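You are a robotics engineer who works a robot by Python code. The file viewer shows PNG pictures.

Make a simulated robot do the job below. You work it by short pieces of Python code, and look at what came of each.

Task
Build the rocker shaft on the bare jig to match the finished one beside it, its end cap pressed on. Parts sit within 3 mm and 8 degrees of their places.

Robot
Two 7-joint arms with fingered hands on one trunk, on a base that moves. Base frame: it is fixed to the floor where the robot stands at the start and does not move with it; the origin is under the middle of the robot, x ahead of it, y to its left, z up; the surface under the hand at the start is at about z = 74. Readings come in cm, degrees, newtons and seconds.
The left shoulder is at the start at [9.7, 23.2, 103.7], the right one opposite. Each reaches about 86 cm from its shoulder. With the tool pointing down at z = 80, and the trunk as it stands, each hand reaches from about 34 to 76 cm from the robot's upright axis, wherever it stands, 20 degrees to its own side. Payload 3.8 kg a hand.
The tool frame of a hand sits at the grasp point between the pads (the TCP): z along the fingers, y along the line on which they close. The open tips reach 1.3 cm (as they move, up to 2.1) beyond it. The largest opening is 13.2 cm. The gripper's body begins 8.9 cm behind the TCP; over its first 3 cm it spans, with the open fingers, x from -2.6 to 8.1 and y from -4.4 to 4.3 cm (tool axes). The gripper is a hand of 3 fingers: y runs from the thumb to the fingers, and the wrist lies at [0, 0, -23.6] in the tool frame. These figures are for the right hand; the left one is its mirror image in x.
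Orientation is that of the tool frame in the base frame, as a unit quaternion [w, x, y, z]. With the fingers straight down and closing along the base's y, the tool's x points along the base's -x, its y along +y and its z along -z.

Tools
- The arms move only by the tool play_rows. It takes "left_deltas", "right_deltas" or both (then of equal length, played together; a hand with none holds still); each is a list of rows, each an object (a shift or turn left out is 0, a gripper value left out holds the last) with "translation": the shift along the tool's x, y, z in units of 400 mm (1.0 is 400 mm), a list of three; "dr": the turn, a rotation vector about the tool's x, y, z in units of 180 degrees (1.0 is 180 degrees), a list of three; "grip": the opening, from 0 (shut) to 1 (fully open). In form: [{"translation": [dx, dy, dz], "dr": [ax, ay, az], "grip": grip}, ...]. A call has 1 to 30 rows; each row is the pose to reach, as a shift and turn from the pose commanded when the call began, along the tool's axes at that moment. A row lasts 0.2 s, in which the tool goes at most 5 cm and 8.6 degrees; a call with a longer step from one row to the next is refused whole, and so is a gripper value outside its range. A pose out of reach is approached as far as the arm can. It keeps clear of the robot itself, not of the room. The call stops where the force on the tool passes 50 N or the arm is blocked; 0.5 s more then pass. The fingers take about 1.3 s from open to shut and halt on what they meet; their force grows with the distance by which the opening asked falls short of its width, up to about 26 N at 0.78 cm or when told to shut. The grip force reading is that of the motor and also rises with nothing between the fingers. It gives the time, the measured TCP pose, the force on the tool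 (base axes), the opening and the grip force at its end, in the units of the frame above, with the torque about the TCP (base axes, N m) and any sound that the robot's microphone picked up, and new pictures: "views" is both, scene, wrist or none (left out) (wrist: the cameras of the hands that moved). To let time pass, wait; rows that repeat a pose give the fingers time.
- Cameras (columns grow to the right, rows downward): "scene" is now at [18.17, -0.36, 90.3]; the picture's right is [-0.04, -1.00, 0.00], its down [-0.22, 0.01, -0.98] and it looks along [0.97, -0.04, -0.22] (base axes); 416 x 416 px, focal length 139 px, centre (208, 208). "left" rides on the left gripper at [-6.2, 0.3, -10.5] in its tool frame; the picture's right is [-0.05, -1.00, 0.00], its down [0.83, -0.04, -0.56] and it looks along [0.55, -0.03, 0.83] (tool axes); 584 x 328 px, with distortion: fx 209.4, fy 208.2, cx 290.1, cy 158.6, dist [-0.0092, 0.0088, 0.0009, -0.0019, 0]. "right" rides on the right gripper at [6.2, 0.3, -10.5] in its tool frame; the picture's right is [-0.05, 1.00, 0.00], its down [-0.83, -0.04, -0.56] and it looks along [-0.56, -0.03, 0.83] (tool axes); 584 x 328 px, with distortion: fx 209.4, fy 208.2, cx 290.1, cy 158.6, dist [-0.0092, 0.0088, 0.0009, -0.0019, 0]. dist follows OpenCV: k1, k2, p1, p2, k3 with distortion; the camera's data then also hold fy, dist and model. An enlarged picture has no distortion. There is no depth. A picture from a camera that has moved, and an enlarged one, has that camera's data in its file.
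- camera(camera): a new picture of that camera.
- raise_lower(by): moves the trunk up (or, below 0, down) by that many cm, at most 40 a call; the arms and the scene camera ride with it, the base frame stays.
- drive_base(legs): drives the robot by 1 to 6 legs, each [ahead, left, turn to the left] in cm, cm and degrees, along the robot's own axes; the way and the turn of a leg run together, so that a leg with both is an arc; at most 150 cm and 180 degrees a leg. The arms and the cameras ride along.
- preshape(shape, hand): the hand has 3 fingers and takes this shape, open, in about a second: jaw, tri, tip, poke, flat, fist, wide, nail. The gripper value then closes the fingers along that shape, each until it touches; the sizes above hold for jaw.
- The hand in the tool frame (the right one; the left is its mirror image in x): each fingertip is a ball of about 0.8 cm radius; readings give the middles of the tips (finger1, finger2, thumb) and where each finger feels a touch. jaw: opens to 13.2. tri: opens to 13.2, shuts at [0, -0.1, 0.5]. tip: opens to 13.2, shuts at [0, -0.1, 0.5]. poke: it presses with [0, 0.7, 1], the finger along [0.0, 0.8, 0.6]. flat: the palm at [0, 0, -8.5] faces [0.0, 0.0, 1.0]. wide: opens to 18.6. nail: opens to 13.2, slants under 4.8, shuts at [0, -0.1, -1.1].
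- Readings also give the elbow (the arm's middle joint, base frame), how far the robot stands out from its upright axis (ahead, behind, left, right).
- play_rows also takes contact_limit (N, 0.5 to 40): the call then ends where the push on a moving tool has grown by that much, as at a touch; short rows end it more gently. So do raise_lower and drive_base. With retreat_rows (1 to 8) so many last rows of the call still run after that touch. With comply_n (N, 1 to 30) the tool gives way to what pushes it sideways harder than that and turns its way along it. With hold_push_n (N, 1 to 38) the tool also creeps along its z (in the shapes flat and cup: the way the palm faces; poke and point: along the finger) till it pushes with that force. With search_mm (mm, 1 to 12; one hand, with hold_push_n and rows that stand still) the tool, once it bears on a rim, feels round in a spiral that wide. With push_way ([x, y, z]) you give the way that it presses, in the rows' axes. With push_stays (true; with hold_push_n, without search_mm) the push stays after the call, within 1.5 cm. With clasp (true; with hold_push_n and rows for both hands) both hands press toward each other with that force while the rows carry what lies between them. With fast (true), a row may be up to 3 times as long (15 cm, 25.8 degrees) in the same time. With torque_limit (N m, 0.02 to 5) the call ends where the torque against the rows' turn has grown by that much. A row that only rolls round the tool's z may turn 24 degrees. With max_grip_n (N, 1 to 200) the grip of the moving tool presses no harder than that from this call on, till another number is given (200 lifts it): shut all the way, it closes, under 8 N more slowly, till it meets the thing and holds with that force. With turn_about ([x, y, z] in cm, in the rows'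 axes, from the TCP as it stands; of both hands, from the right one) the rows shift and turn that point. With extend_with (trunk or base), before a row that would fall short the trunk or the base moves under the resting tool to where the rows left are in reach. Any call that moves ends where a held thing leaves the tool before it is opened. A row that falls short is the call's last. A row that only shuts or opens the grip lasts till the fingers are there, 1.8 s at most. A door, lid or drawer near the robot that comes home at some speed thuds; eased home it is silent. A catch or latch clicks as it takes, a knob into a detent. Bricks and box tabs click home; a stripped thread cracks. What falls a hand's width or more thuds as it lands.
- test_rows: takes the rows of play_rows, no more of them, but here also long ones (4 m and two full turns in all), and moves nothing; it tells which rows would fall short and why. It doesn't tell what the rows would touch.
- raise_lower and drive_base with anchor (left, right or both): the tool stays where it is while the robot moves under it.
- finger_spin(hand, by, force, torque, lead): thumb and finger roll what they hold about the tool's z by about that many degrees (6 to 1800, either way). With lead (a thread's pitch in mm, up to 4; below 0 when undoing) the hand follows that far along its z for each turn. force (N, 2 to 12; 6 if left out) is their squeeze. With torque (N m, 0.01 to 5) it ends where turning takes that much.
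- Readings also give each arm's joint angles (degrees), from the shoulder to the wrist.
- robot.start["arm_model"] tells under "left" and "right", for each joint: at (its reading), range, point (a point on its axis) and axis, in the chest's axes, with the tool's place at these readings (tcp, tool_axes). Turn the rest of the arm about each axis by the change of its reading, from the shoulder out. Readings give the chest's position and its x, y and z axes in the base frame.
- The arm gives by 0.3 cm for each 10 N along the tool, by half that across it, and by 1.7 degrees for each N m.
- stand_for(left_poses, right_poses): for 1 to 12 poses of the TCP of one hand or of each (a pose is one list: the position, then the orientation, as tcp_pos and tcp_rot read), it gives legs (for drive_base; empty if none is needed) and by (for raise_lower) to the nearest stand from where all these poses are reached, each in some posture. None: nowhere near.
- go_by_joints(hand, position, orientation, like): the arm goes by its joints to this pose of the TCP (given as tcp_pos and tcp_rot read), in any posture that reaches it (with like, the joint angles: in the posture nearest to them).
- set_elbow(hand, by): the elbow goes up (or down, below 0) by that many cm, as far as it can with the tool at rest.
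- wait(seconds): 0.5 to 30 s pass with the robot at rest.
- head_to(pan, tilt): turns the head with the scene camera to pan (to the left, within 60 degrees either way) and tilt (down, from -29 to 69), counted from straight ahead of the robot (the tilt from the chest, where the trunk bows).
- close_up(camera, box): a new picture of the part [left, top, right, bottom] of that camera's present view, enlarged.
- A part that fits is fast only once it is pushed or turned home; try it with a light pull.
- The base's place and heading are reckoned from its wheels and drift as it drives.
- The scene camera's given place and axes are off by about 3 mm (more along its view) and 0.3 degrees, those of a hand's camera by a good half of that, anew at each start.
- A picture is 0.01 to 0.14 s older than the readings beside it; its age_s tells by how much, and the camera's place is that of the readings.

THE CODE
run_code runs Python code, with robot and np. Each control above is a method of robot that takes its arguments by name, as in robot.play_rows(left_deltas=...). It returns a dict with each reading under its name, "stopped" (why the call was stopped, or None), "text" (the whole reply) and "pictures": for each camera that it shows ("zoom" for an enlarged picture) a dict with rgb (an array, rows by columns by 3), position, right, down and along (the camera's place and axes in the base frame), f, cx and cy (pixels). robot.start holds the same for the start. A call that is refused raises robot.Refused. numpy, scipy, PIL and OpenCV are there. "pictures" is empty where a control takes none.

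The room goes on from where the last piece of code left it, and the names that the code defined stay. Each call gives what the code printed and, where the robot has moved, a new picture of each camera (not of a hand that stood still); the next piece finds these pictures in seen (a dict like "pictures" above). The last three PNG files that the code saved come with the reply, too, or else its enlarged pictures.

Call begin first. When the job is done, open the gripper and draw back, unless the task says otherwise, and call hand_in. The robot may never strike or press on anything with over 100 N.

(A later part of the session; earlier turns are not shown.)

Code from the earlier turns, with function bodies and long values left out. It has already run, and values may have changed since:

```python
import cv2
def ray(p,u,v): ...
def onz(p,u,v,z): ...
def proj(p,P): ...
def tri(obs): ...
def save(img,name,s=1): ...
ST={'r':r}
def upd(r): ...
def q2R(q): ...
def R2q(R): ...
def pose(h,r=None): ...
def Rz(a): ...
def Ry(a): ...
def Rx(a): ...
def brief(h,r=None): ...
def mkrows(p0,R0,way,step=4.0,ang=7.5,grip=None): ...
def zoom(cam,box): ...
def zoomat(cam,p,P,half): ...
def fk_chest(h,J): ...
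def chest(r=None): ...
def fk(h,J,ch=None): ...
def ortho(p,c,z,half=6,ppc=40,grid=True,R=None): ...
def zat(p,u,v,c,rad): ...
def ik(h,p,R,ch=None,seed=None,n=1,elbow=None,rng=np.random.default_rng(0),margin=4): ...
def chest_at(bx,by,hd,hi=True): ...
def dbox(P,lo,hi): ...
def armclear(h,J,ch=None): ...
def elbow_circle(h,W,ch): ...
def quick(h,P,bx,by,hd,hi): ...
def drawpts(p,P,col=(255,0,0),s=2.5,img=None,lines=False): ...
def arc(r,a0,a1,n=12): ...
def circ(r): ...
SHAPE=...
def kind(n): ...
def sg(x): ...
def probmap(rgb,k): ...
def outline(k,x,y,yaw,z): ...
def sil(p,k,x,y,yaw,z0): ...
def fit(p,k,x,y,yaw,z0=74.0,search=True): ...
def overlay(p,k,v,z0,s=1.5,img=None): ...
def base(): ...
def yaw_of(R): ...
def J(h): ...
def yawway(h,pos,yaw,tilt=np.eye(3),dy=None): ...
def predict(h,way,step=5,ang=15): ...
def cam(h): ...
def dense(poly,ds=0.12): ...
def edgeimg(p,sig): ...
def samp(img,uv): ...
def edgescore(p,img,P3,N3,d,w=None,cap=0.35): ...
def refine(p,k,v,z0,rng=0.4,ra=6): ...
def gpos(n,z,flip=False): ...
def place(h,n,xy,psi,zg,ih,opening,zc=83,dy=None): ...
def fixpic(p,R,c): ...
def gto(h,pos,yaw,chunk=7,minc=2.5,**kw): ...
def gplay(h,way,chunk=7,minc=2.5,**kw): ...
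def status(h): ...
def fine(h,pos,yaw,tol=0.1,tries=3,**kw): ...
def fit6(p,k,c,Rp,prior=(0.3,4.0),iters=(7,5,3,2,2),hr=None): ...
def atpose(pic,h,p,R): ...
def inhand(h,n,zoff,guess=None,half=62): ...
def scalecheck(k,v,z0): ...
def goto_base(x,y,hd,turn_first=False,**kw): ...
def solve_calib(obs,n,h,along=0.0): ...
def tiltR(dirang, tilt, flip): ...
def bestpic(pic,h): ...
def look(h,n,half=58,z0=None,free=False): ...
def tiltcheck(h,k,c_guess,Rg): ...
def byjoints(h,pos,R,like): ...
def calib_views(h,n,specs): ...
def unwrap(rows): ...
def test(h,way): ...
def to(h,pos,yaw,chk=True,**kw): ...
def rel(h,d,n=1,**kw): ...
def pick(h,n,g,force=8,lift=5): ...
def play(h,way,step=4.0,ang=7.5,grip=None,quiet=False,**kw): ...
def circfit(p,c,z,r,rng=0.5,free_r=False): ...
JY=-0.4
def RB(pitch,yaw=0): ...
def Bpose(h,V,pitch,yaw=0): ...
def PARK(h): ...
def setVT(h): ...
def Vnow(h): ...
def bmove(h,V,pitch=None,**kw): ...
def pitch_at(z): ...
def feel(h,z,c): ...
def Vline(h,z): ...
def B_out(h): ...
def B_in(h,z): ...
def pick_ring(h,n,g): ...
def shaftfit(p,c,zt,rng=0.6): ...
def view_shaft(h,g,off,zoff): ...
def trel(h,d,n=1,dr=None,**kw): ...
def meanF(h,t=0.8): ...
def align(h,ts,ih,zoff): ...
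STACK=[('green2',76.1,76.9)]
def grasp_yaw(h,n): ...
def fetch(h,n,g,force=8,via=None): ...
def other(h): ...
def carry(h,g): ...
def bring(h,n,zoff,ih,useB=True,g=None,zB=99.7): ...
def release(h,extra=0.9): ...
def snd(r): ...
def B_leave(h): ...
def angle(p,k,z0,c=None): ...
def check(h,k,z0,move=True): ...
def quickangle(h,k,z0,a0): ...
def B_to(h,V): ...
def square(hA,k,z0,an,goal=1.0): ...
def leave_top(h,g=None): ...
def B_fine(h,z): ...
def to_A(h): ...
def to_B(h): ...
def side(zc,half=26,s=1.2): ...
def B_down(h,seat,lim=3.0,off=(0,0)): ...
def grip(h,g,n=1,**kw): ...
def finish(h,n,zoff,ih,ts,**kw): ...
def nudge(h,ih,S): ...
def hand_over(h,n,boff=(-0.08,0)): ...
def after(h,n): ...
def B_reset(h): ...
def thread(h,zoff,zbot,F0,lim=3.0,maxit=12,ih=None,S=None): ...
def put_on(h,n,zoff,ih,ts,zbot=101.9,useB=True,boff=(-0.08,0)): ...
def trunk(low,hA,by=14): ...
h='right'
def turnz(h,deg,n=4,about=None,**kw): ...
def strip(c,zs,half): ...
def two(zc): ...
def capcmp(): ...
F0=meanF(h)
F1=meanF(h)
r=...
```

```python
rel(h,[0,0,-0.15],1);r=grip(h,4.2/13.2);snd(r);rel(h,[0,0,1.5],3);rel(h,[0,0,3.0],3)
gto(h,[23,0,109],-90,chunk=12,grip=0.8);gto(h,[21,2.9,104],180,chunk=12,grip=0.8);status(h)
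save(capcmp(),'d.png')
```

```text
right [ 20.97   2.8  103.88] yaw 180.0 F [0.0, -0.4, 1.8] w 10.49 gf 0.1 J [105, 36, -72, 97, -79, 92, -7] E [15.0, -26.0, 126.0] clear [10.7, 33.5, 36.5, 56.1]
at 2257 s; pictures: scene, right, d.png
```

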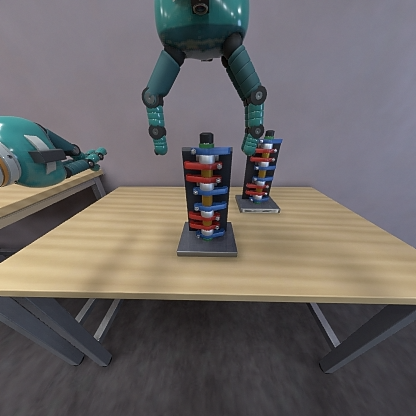

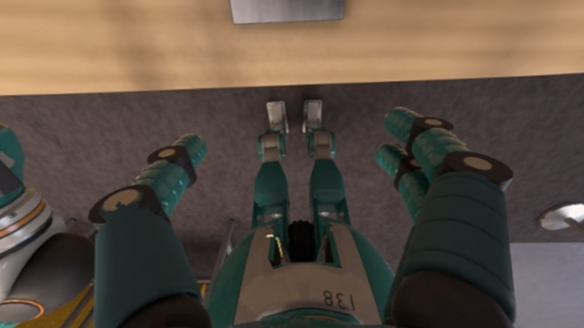

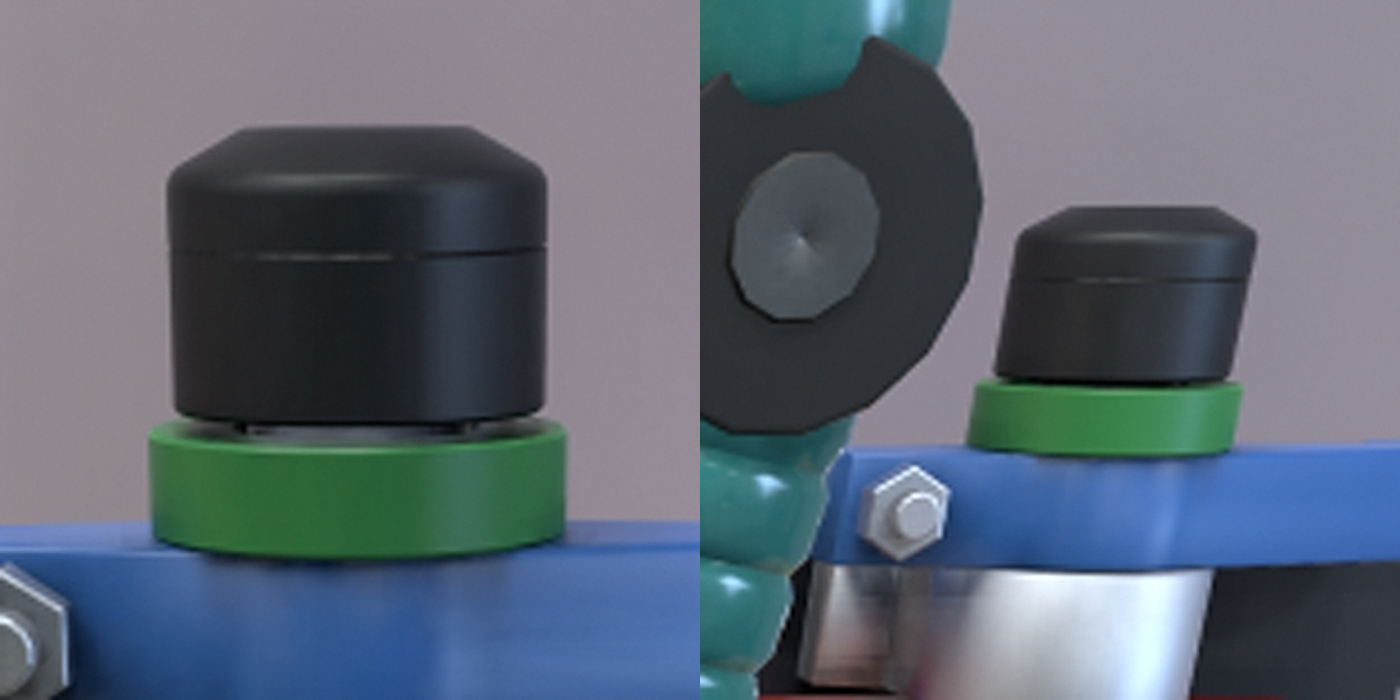

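```python
def sideview(h,k,pos,g):
    gto(h,pos,g,chunk=12,grip=0.9);upd(robot.wait(seconds=0.5));status(h)
    p=cam(h);ims=[];out={}
    for n,z0,z1 in STACK:
        if kind(n)!=k: continue
        s=-1 if k=='blue' else 1;c=[33.6,2.9+s*3.2];D=np.linalg.norm(p['position']-[*c,z1])
        z=bestpic(zoomat(h,p,[*c,z1],max(28,209*5/D)),h);out[n]=z
        im=ortho(z,c,z1,half=4.5,ppc=48,grid=False).copy()
        for an,col in((0,(255,255,0)),):
            a,b=outline(k,33.08,2.9,JY+an,z1);uv=np.c_[(c[1]+4.5-a[:,1])*48,(c[0]+4.5-a[:,0])*48]
            cv2.polylines(im,[(uv*16).astype(np.int32)],True,col,1,cv2.LINE_AA,4)
        y=int((c[0]+4.5-36.13)*48);cv2.line(im,(0,y),(432,y),(0,255,0),1);cv2.putText(im,n,(5,420),0,0.7,(255,255,255),2)
        ims.append(im)
    return np.hstack(ims),out
gto(h,[24,-4,110],180,chunk=12,grip=0.9)
imB,ZB=sideview(h,'blue',[31.5,-8.5,108],90);save(imB,'d.png')
```

```text
right [ 31.63  -8.22 107.99] yaw 90.2 F [0.5, 0.1, 0.3] w 11.91 gf 0.0 J [109, 47, -79, 79, -74, 94, 56] E [13.0, -31.0, 129.0] clear [10.6, 22.4, 40.4, 45.3]
at 2263 s; pictures: scene, right, d.png
```

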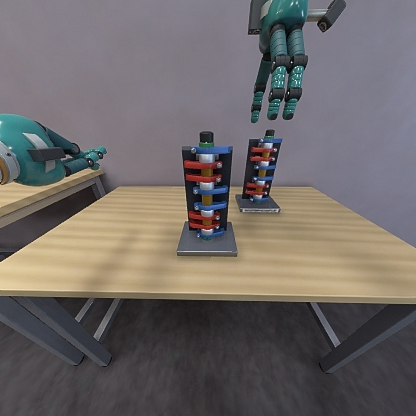

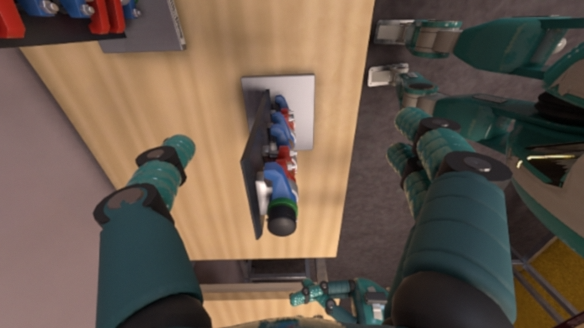

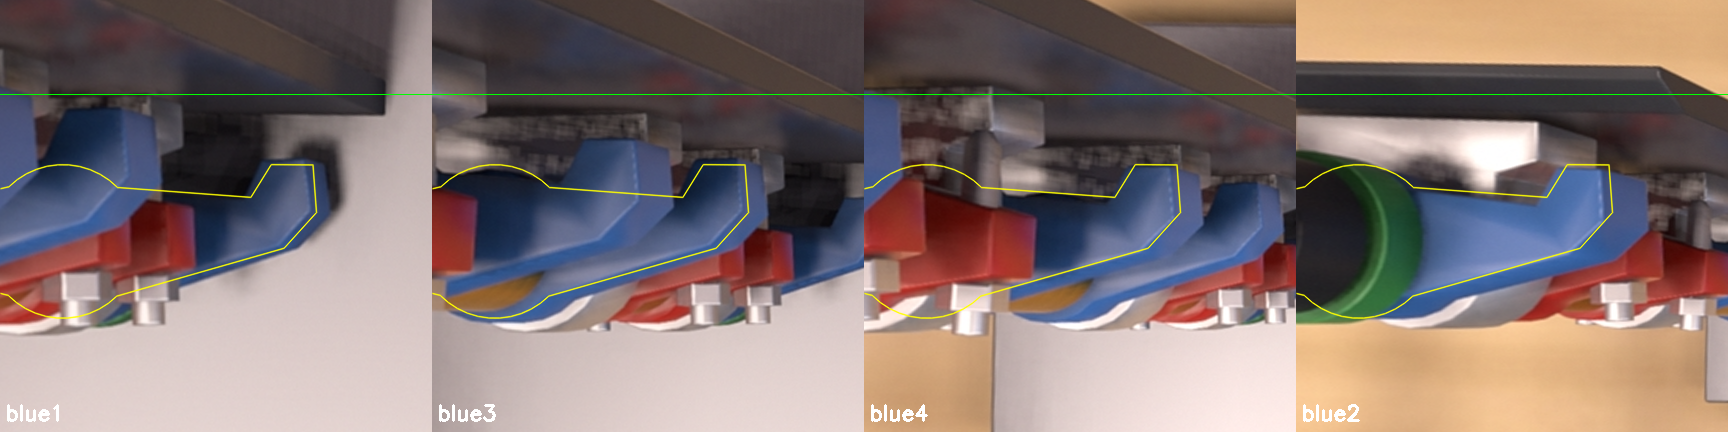

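```python
gto(h,[27,-6,111],180,chunk=12,grip=0.9);gto(h,[27,0,111],-90,chunk=12,grip=0.9)
imR,ZR=sideview(h,'red',[31.5,14.0,109],-90);save(imR,'d.png')
```

```text
right [ 31.57  13.94 109.04] yaw -90.1 F [0.4, -0.7, 0.5] w 11.91 gf 0.0 J [117, 5, -71, 32, -82, 100, -127] E [12.0, -7.0, 127.0] clear [11.6, 33.2, 41.5, 45.4]
at 2272 s; pictures: scene, right, d.png
```

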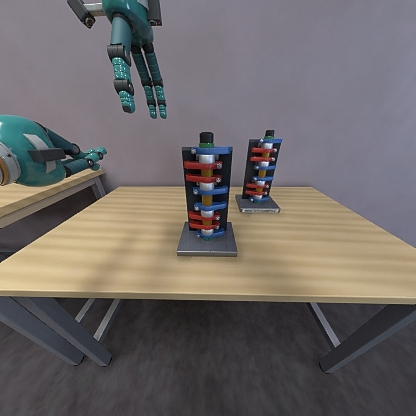

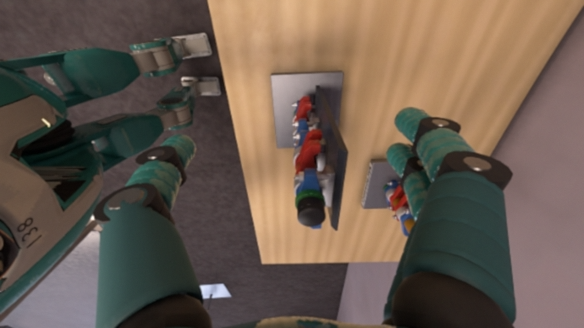

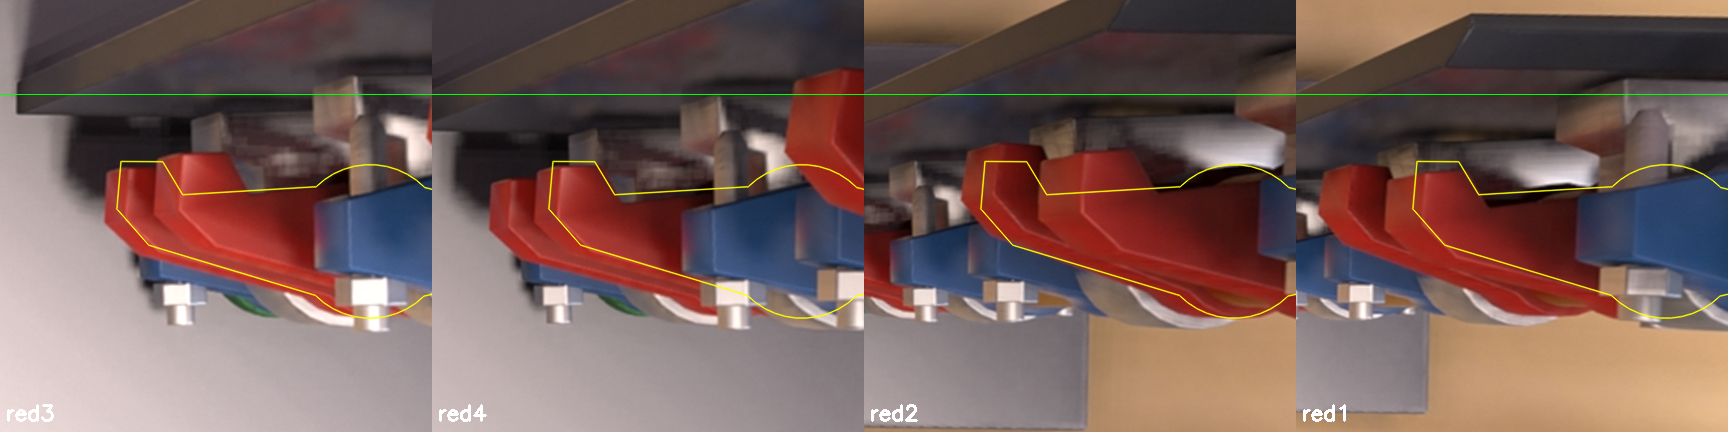

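```python
def nosefit(z,k,z1,corr):
    poly,th,hr=SHAPE[k];P,N=dense(poly,0.06);s=-1 if k=='blue' else 1
    m=(s*P[:,1]>4.2);P=P[m];N=N[m];img=edgeimg(z,1.3);_,w=probmap(z['rgb'],k);best=None
    tip=(P[:,0]>1.55)
    W=np.where(tip,3.0,1.0)
    for an in np.arange(-9,9.1,0.25):
        R=Rz(an+JY)[:2,:2]
        for dy in np.arange(-0.3,0.31,0.05):
            e=edgescore(z,img,np.c_[P@R.T+[33.08+corr,2.9+dy],np.full(len(P),z1)],np.c_[N@R.T,np.zeros(len(P))],1.5,w)
            q=(W*e).sum()/W.sum()
            if best is None or q>best[0]: best=(q,an,dy)
    return best
def noses(h,k,only=None):
    p=cam(h);ims=[];res={};sg=1 if k=='red' else -1
    for n,z0,z1 in STACK:
        if kind(n)!=k or (only and n not in only): continue
        c=[33.6,2.9+sg*3.2];D=np.linalg.norm(p['position']-[*c,z1])
        z=bestpic(zoomat(h,p,[*c,z1],max(28,209*5/D)),h);corr=sg*0.1*D/42
        q,an,dy=nosefit(z,k,z1,corr);res[n]=float(an)
        im=ortho(z,c,z1,half=4.5,ppc=48,grid=False).copy()
        a,b=outline(k,33.08+corr,2.9+dy,JY+an,z1);uv=np.c_[(c[1]+4.5-a[:,1])*48,(c[0]+4.5-a[:,0])*48]
        cv2.polylines(im,[(uv*16).astype(np.int32)],True,(255,255,0),1,cv2.LINE_AA,4);cv2.putText(im,'%s %.1f'%(n,an),(5,420),0,0.7,(0,0,0),2);ims.append(im)
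    return res,np.hstack(ims)
resR,imR=noses(h,'red');print(resR)
gto(h,[27,0,111],-90,chunk=12,grip=0.9);gto(h,[27,-6,111],180,chunk=12,grip=0.9);gto(h,[31.5,-9.5,108],90,chunk=12,grip=0.9);upd(robot.wait(seconds=0.5))
resB,imB=noses(h,'blue');print(resB)
B_reset('left');print(Vnow('left'))
save(np.vstack([imR,imB]),'d.png')
```

```text
{'red3': 3.25, 'red4': 2.75, 'red2': -3.25, 'red1': 3.0}
{'blue1': 2.75, 'blue3': 2.5, 'blue4': 0.75, 'blue2': 0.0}
flat [[-1.27, 2.36, 1.64], [1.22, 2.47, 1.55], [-0.04, 2.19, 0.16]]
[32.81 27.01 99.98]
at 2286 s; pictures: scene, right, d.png
```

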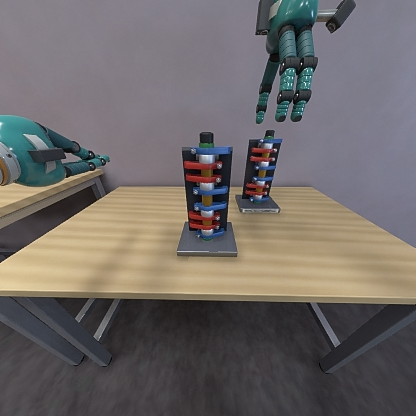

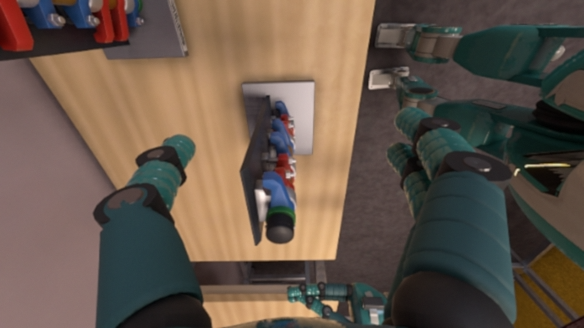

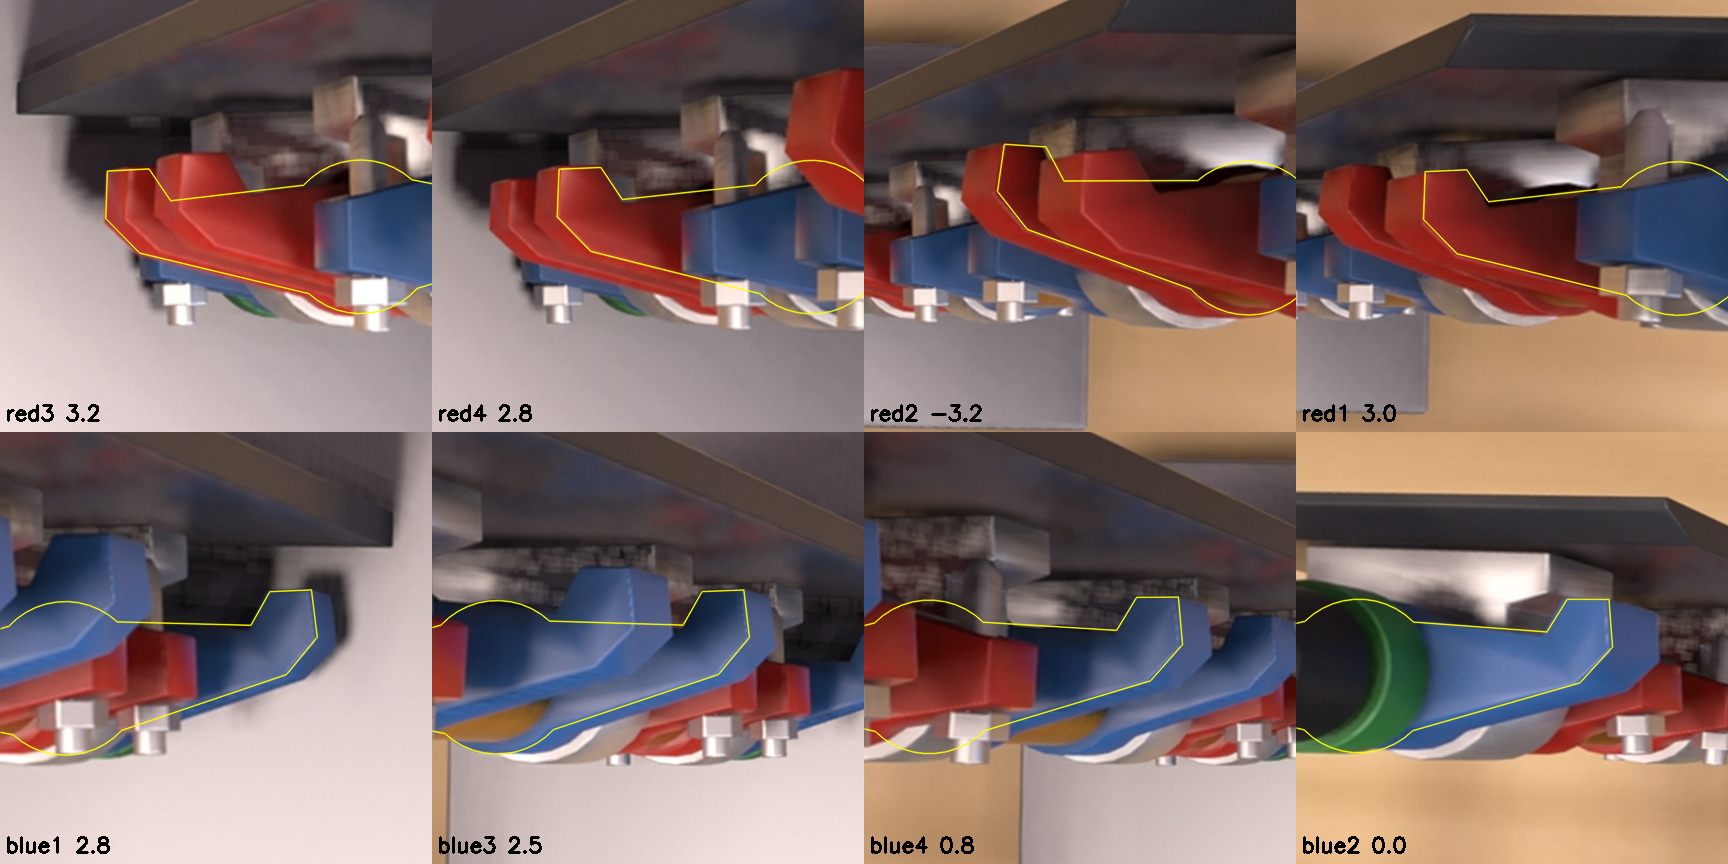

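```python
r=upd(robot.wait(seconds=20));snd(r)
res2,_=noses(h,'blue');print(res2)
gto(h,[26,-20,110],150,chunk=12,grip=1.0);gto(h,[20,-28,108],180,chunk=12,grip=1.0);status(h)
w=[Bpose('left',[28,34,101],2)];print(test('left',w))
r=play('left',w,step=2.5,quiet=True);print(r['stopped'])
upd(robot.preshape(shape='jaw',hand='left'));r=grip('left',1.0);print(pose('left')[0],r['left_grip_width'],r['right_grip_width'],r['left_wrist_force'],r['right_wrist_force'])
sp=cam('scene')
A=strip([33,2.7],[98.5,83],36);B=strip([57,-19],[98.5,83],27)
save(np.hstack([A,B]),'d.png')
```

```text
{'blue1': 2.5, 'blue3': 2.5, 'blue4': 0.25, 'blue2': 0.0}
right [ 19.97 -27.96 108.13] yaw -179.9 F [0.1, -0.5, 0.0] w 13.22 gf 0.1 J [100, 87, -74, 113, -71, 94, -42] E [-2.0, -49.0, 129.0] clear [26.5, 32.8, 40.7, 57.0]
every row is in reach
left fingertips at the last pose, as now bent (base frame): [[28.1, 35.3, 101.0], [28.0, 32.9, 100.9], [26.6, 34.1, 101.2]]
None
[ 26.5   33.99 103.5 ] 13.19 13.22 [-0.1, 0.5, -0.2] [0.1, -1.5, 0.0]
at 2312 s; pictures: scene, right, left, d.png
```

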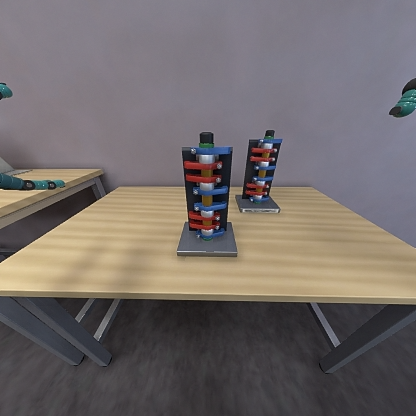

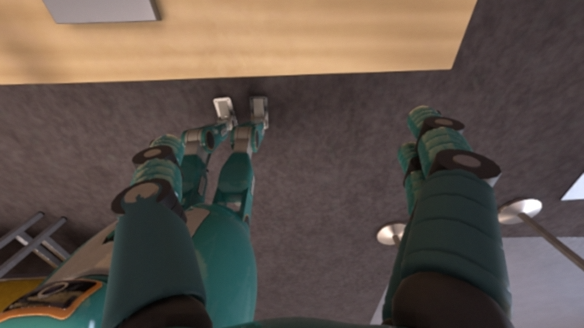

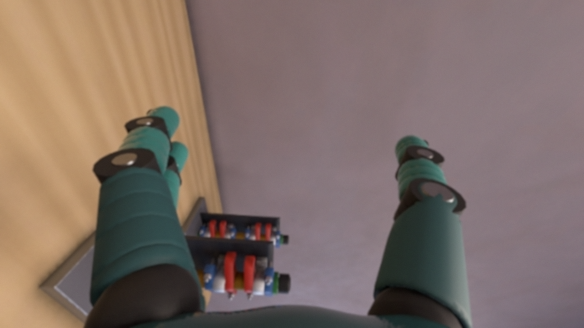

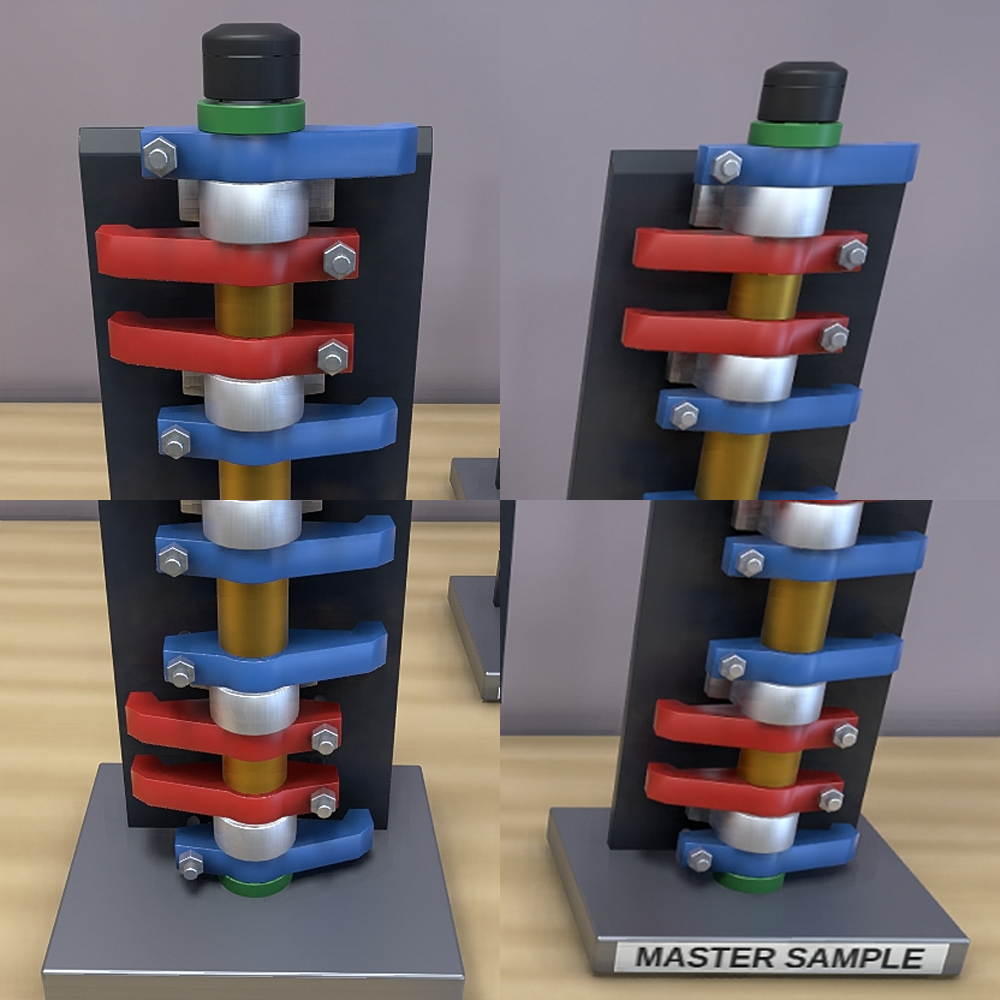

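```python
sp=cam('scene');Z={}
for n,z0,z1 in STACK:
    k=kind(n)
    if k in('blue','red') and z0<92: Z[n]=(zoomat('scene',sp,[33,2.7,z0+0.7],21),k,z0,z1)
def feats(k):
    P,N=dense(SHAPE[k][0],0.08);s=-1 if k=='blue' else 1
    fr=N[:,0]<-0.3;top=fr|(s*P[:,1]>3.6)|(s*P[:,1]<-3.3)
    return P,N,fr,top
PRE={n:(edgeimg(z,1.3),probmap(z['rgb'],k)[1]) for n,(z,k,_,_) in Z.items()}
def sc(n,cx,cy,an):
    z,k,z0,z1=Z[n];P,N,fr,top=feats(k);R=Rz(an+JY)[:2,:2];img,w=PRE[n]
    Q=P@R.T+[cx,cy];M=N@R.T
    P3=np.vstack([np.c_[Q[top],np.full(top.sum(),z1)],np.c_[Q[fr],np.full(fr.sum(),z0)]]);N3=np.c_[np.vstack([M[top],M[fr]]),np.zeros(len(P3))]
    return edgescore(z,img,P3,N3,1.5,w).mean()
best=None
for cx in np.arange(32.9,33.61,0.1):
    for cy in np.arange(2.4,2.91,0.1):
        rs={n:max((sc(n,cx,cy,a),a) for a in np.arange(-4,9.1,1.0)) for n in Z};t=sum(v[0] for v in rs.values())
        if best is None or t>best[0]: best=(t,cx,cy,rs)
print(best)
_,cx,cy,rs=best;ims=[]
for n in ('blue1','red3','blue3'):
    z,k,z0,z1=Z[n];a=max((sc(n,cx,cy,a),a) for a in np.arange(-4,9.1,0.25))[1];print(n,a)
    im=overlay(z,k,[cx,cy,a+JY],z0,1.4);im=overlay(z,k,[cx,cy,a+JY],z0-1.4,1.4,im);ims.append(im)
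save(np.hstack(ims),'d.png')
```

```text
(np.float32(3.0341082), np.float64(33.300000000000004), np.float64(2.5), {'blue1': (np.float32(0.66800135), np.float64(2.0)), 'red3': (np.float32(0.48709932), np.float64(2.0)), 'red4': (np.float32(0.48061413), np.float64(2.0)), 'blue3': (np.float32(0.6527412), np.float64(2.0)), 'blue4': (np.float32(0.74565214), np.float64(2.0))})
blue1 2.25
red3 2.5
blue3 2.25
at 2312 s; pictures: d.png
```

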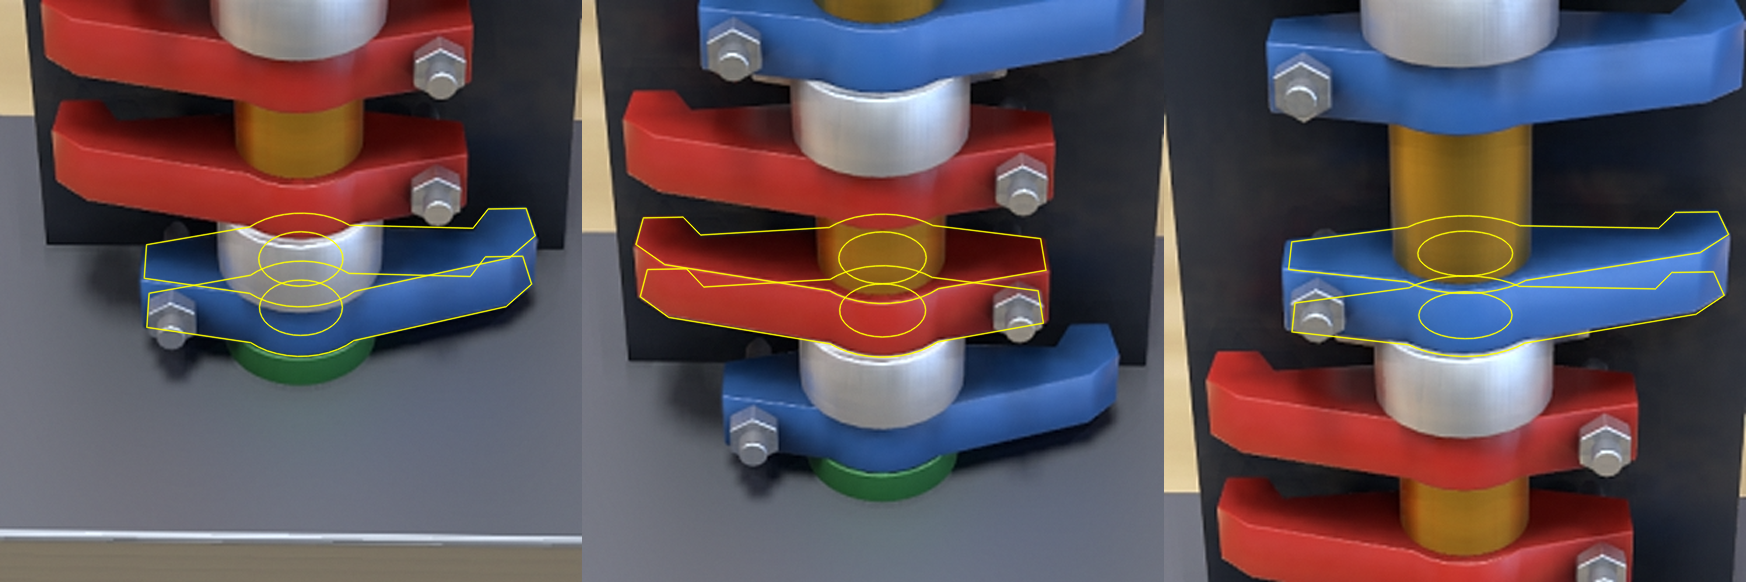

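Request:
hand_in()

```text
Handed in.
```

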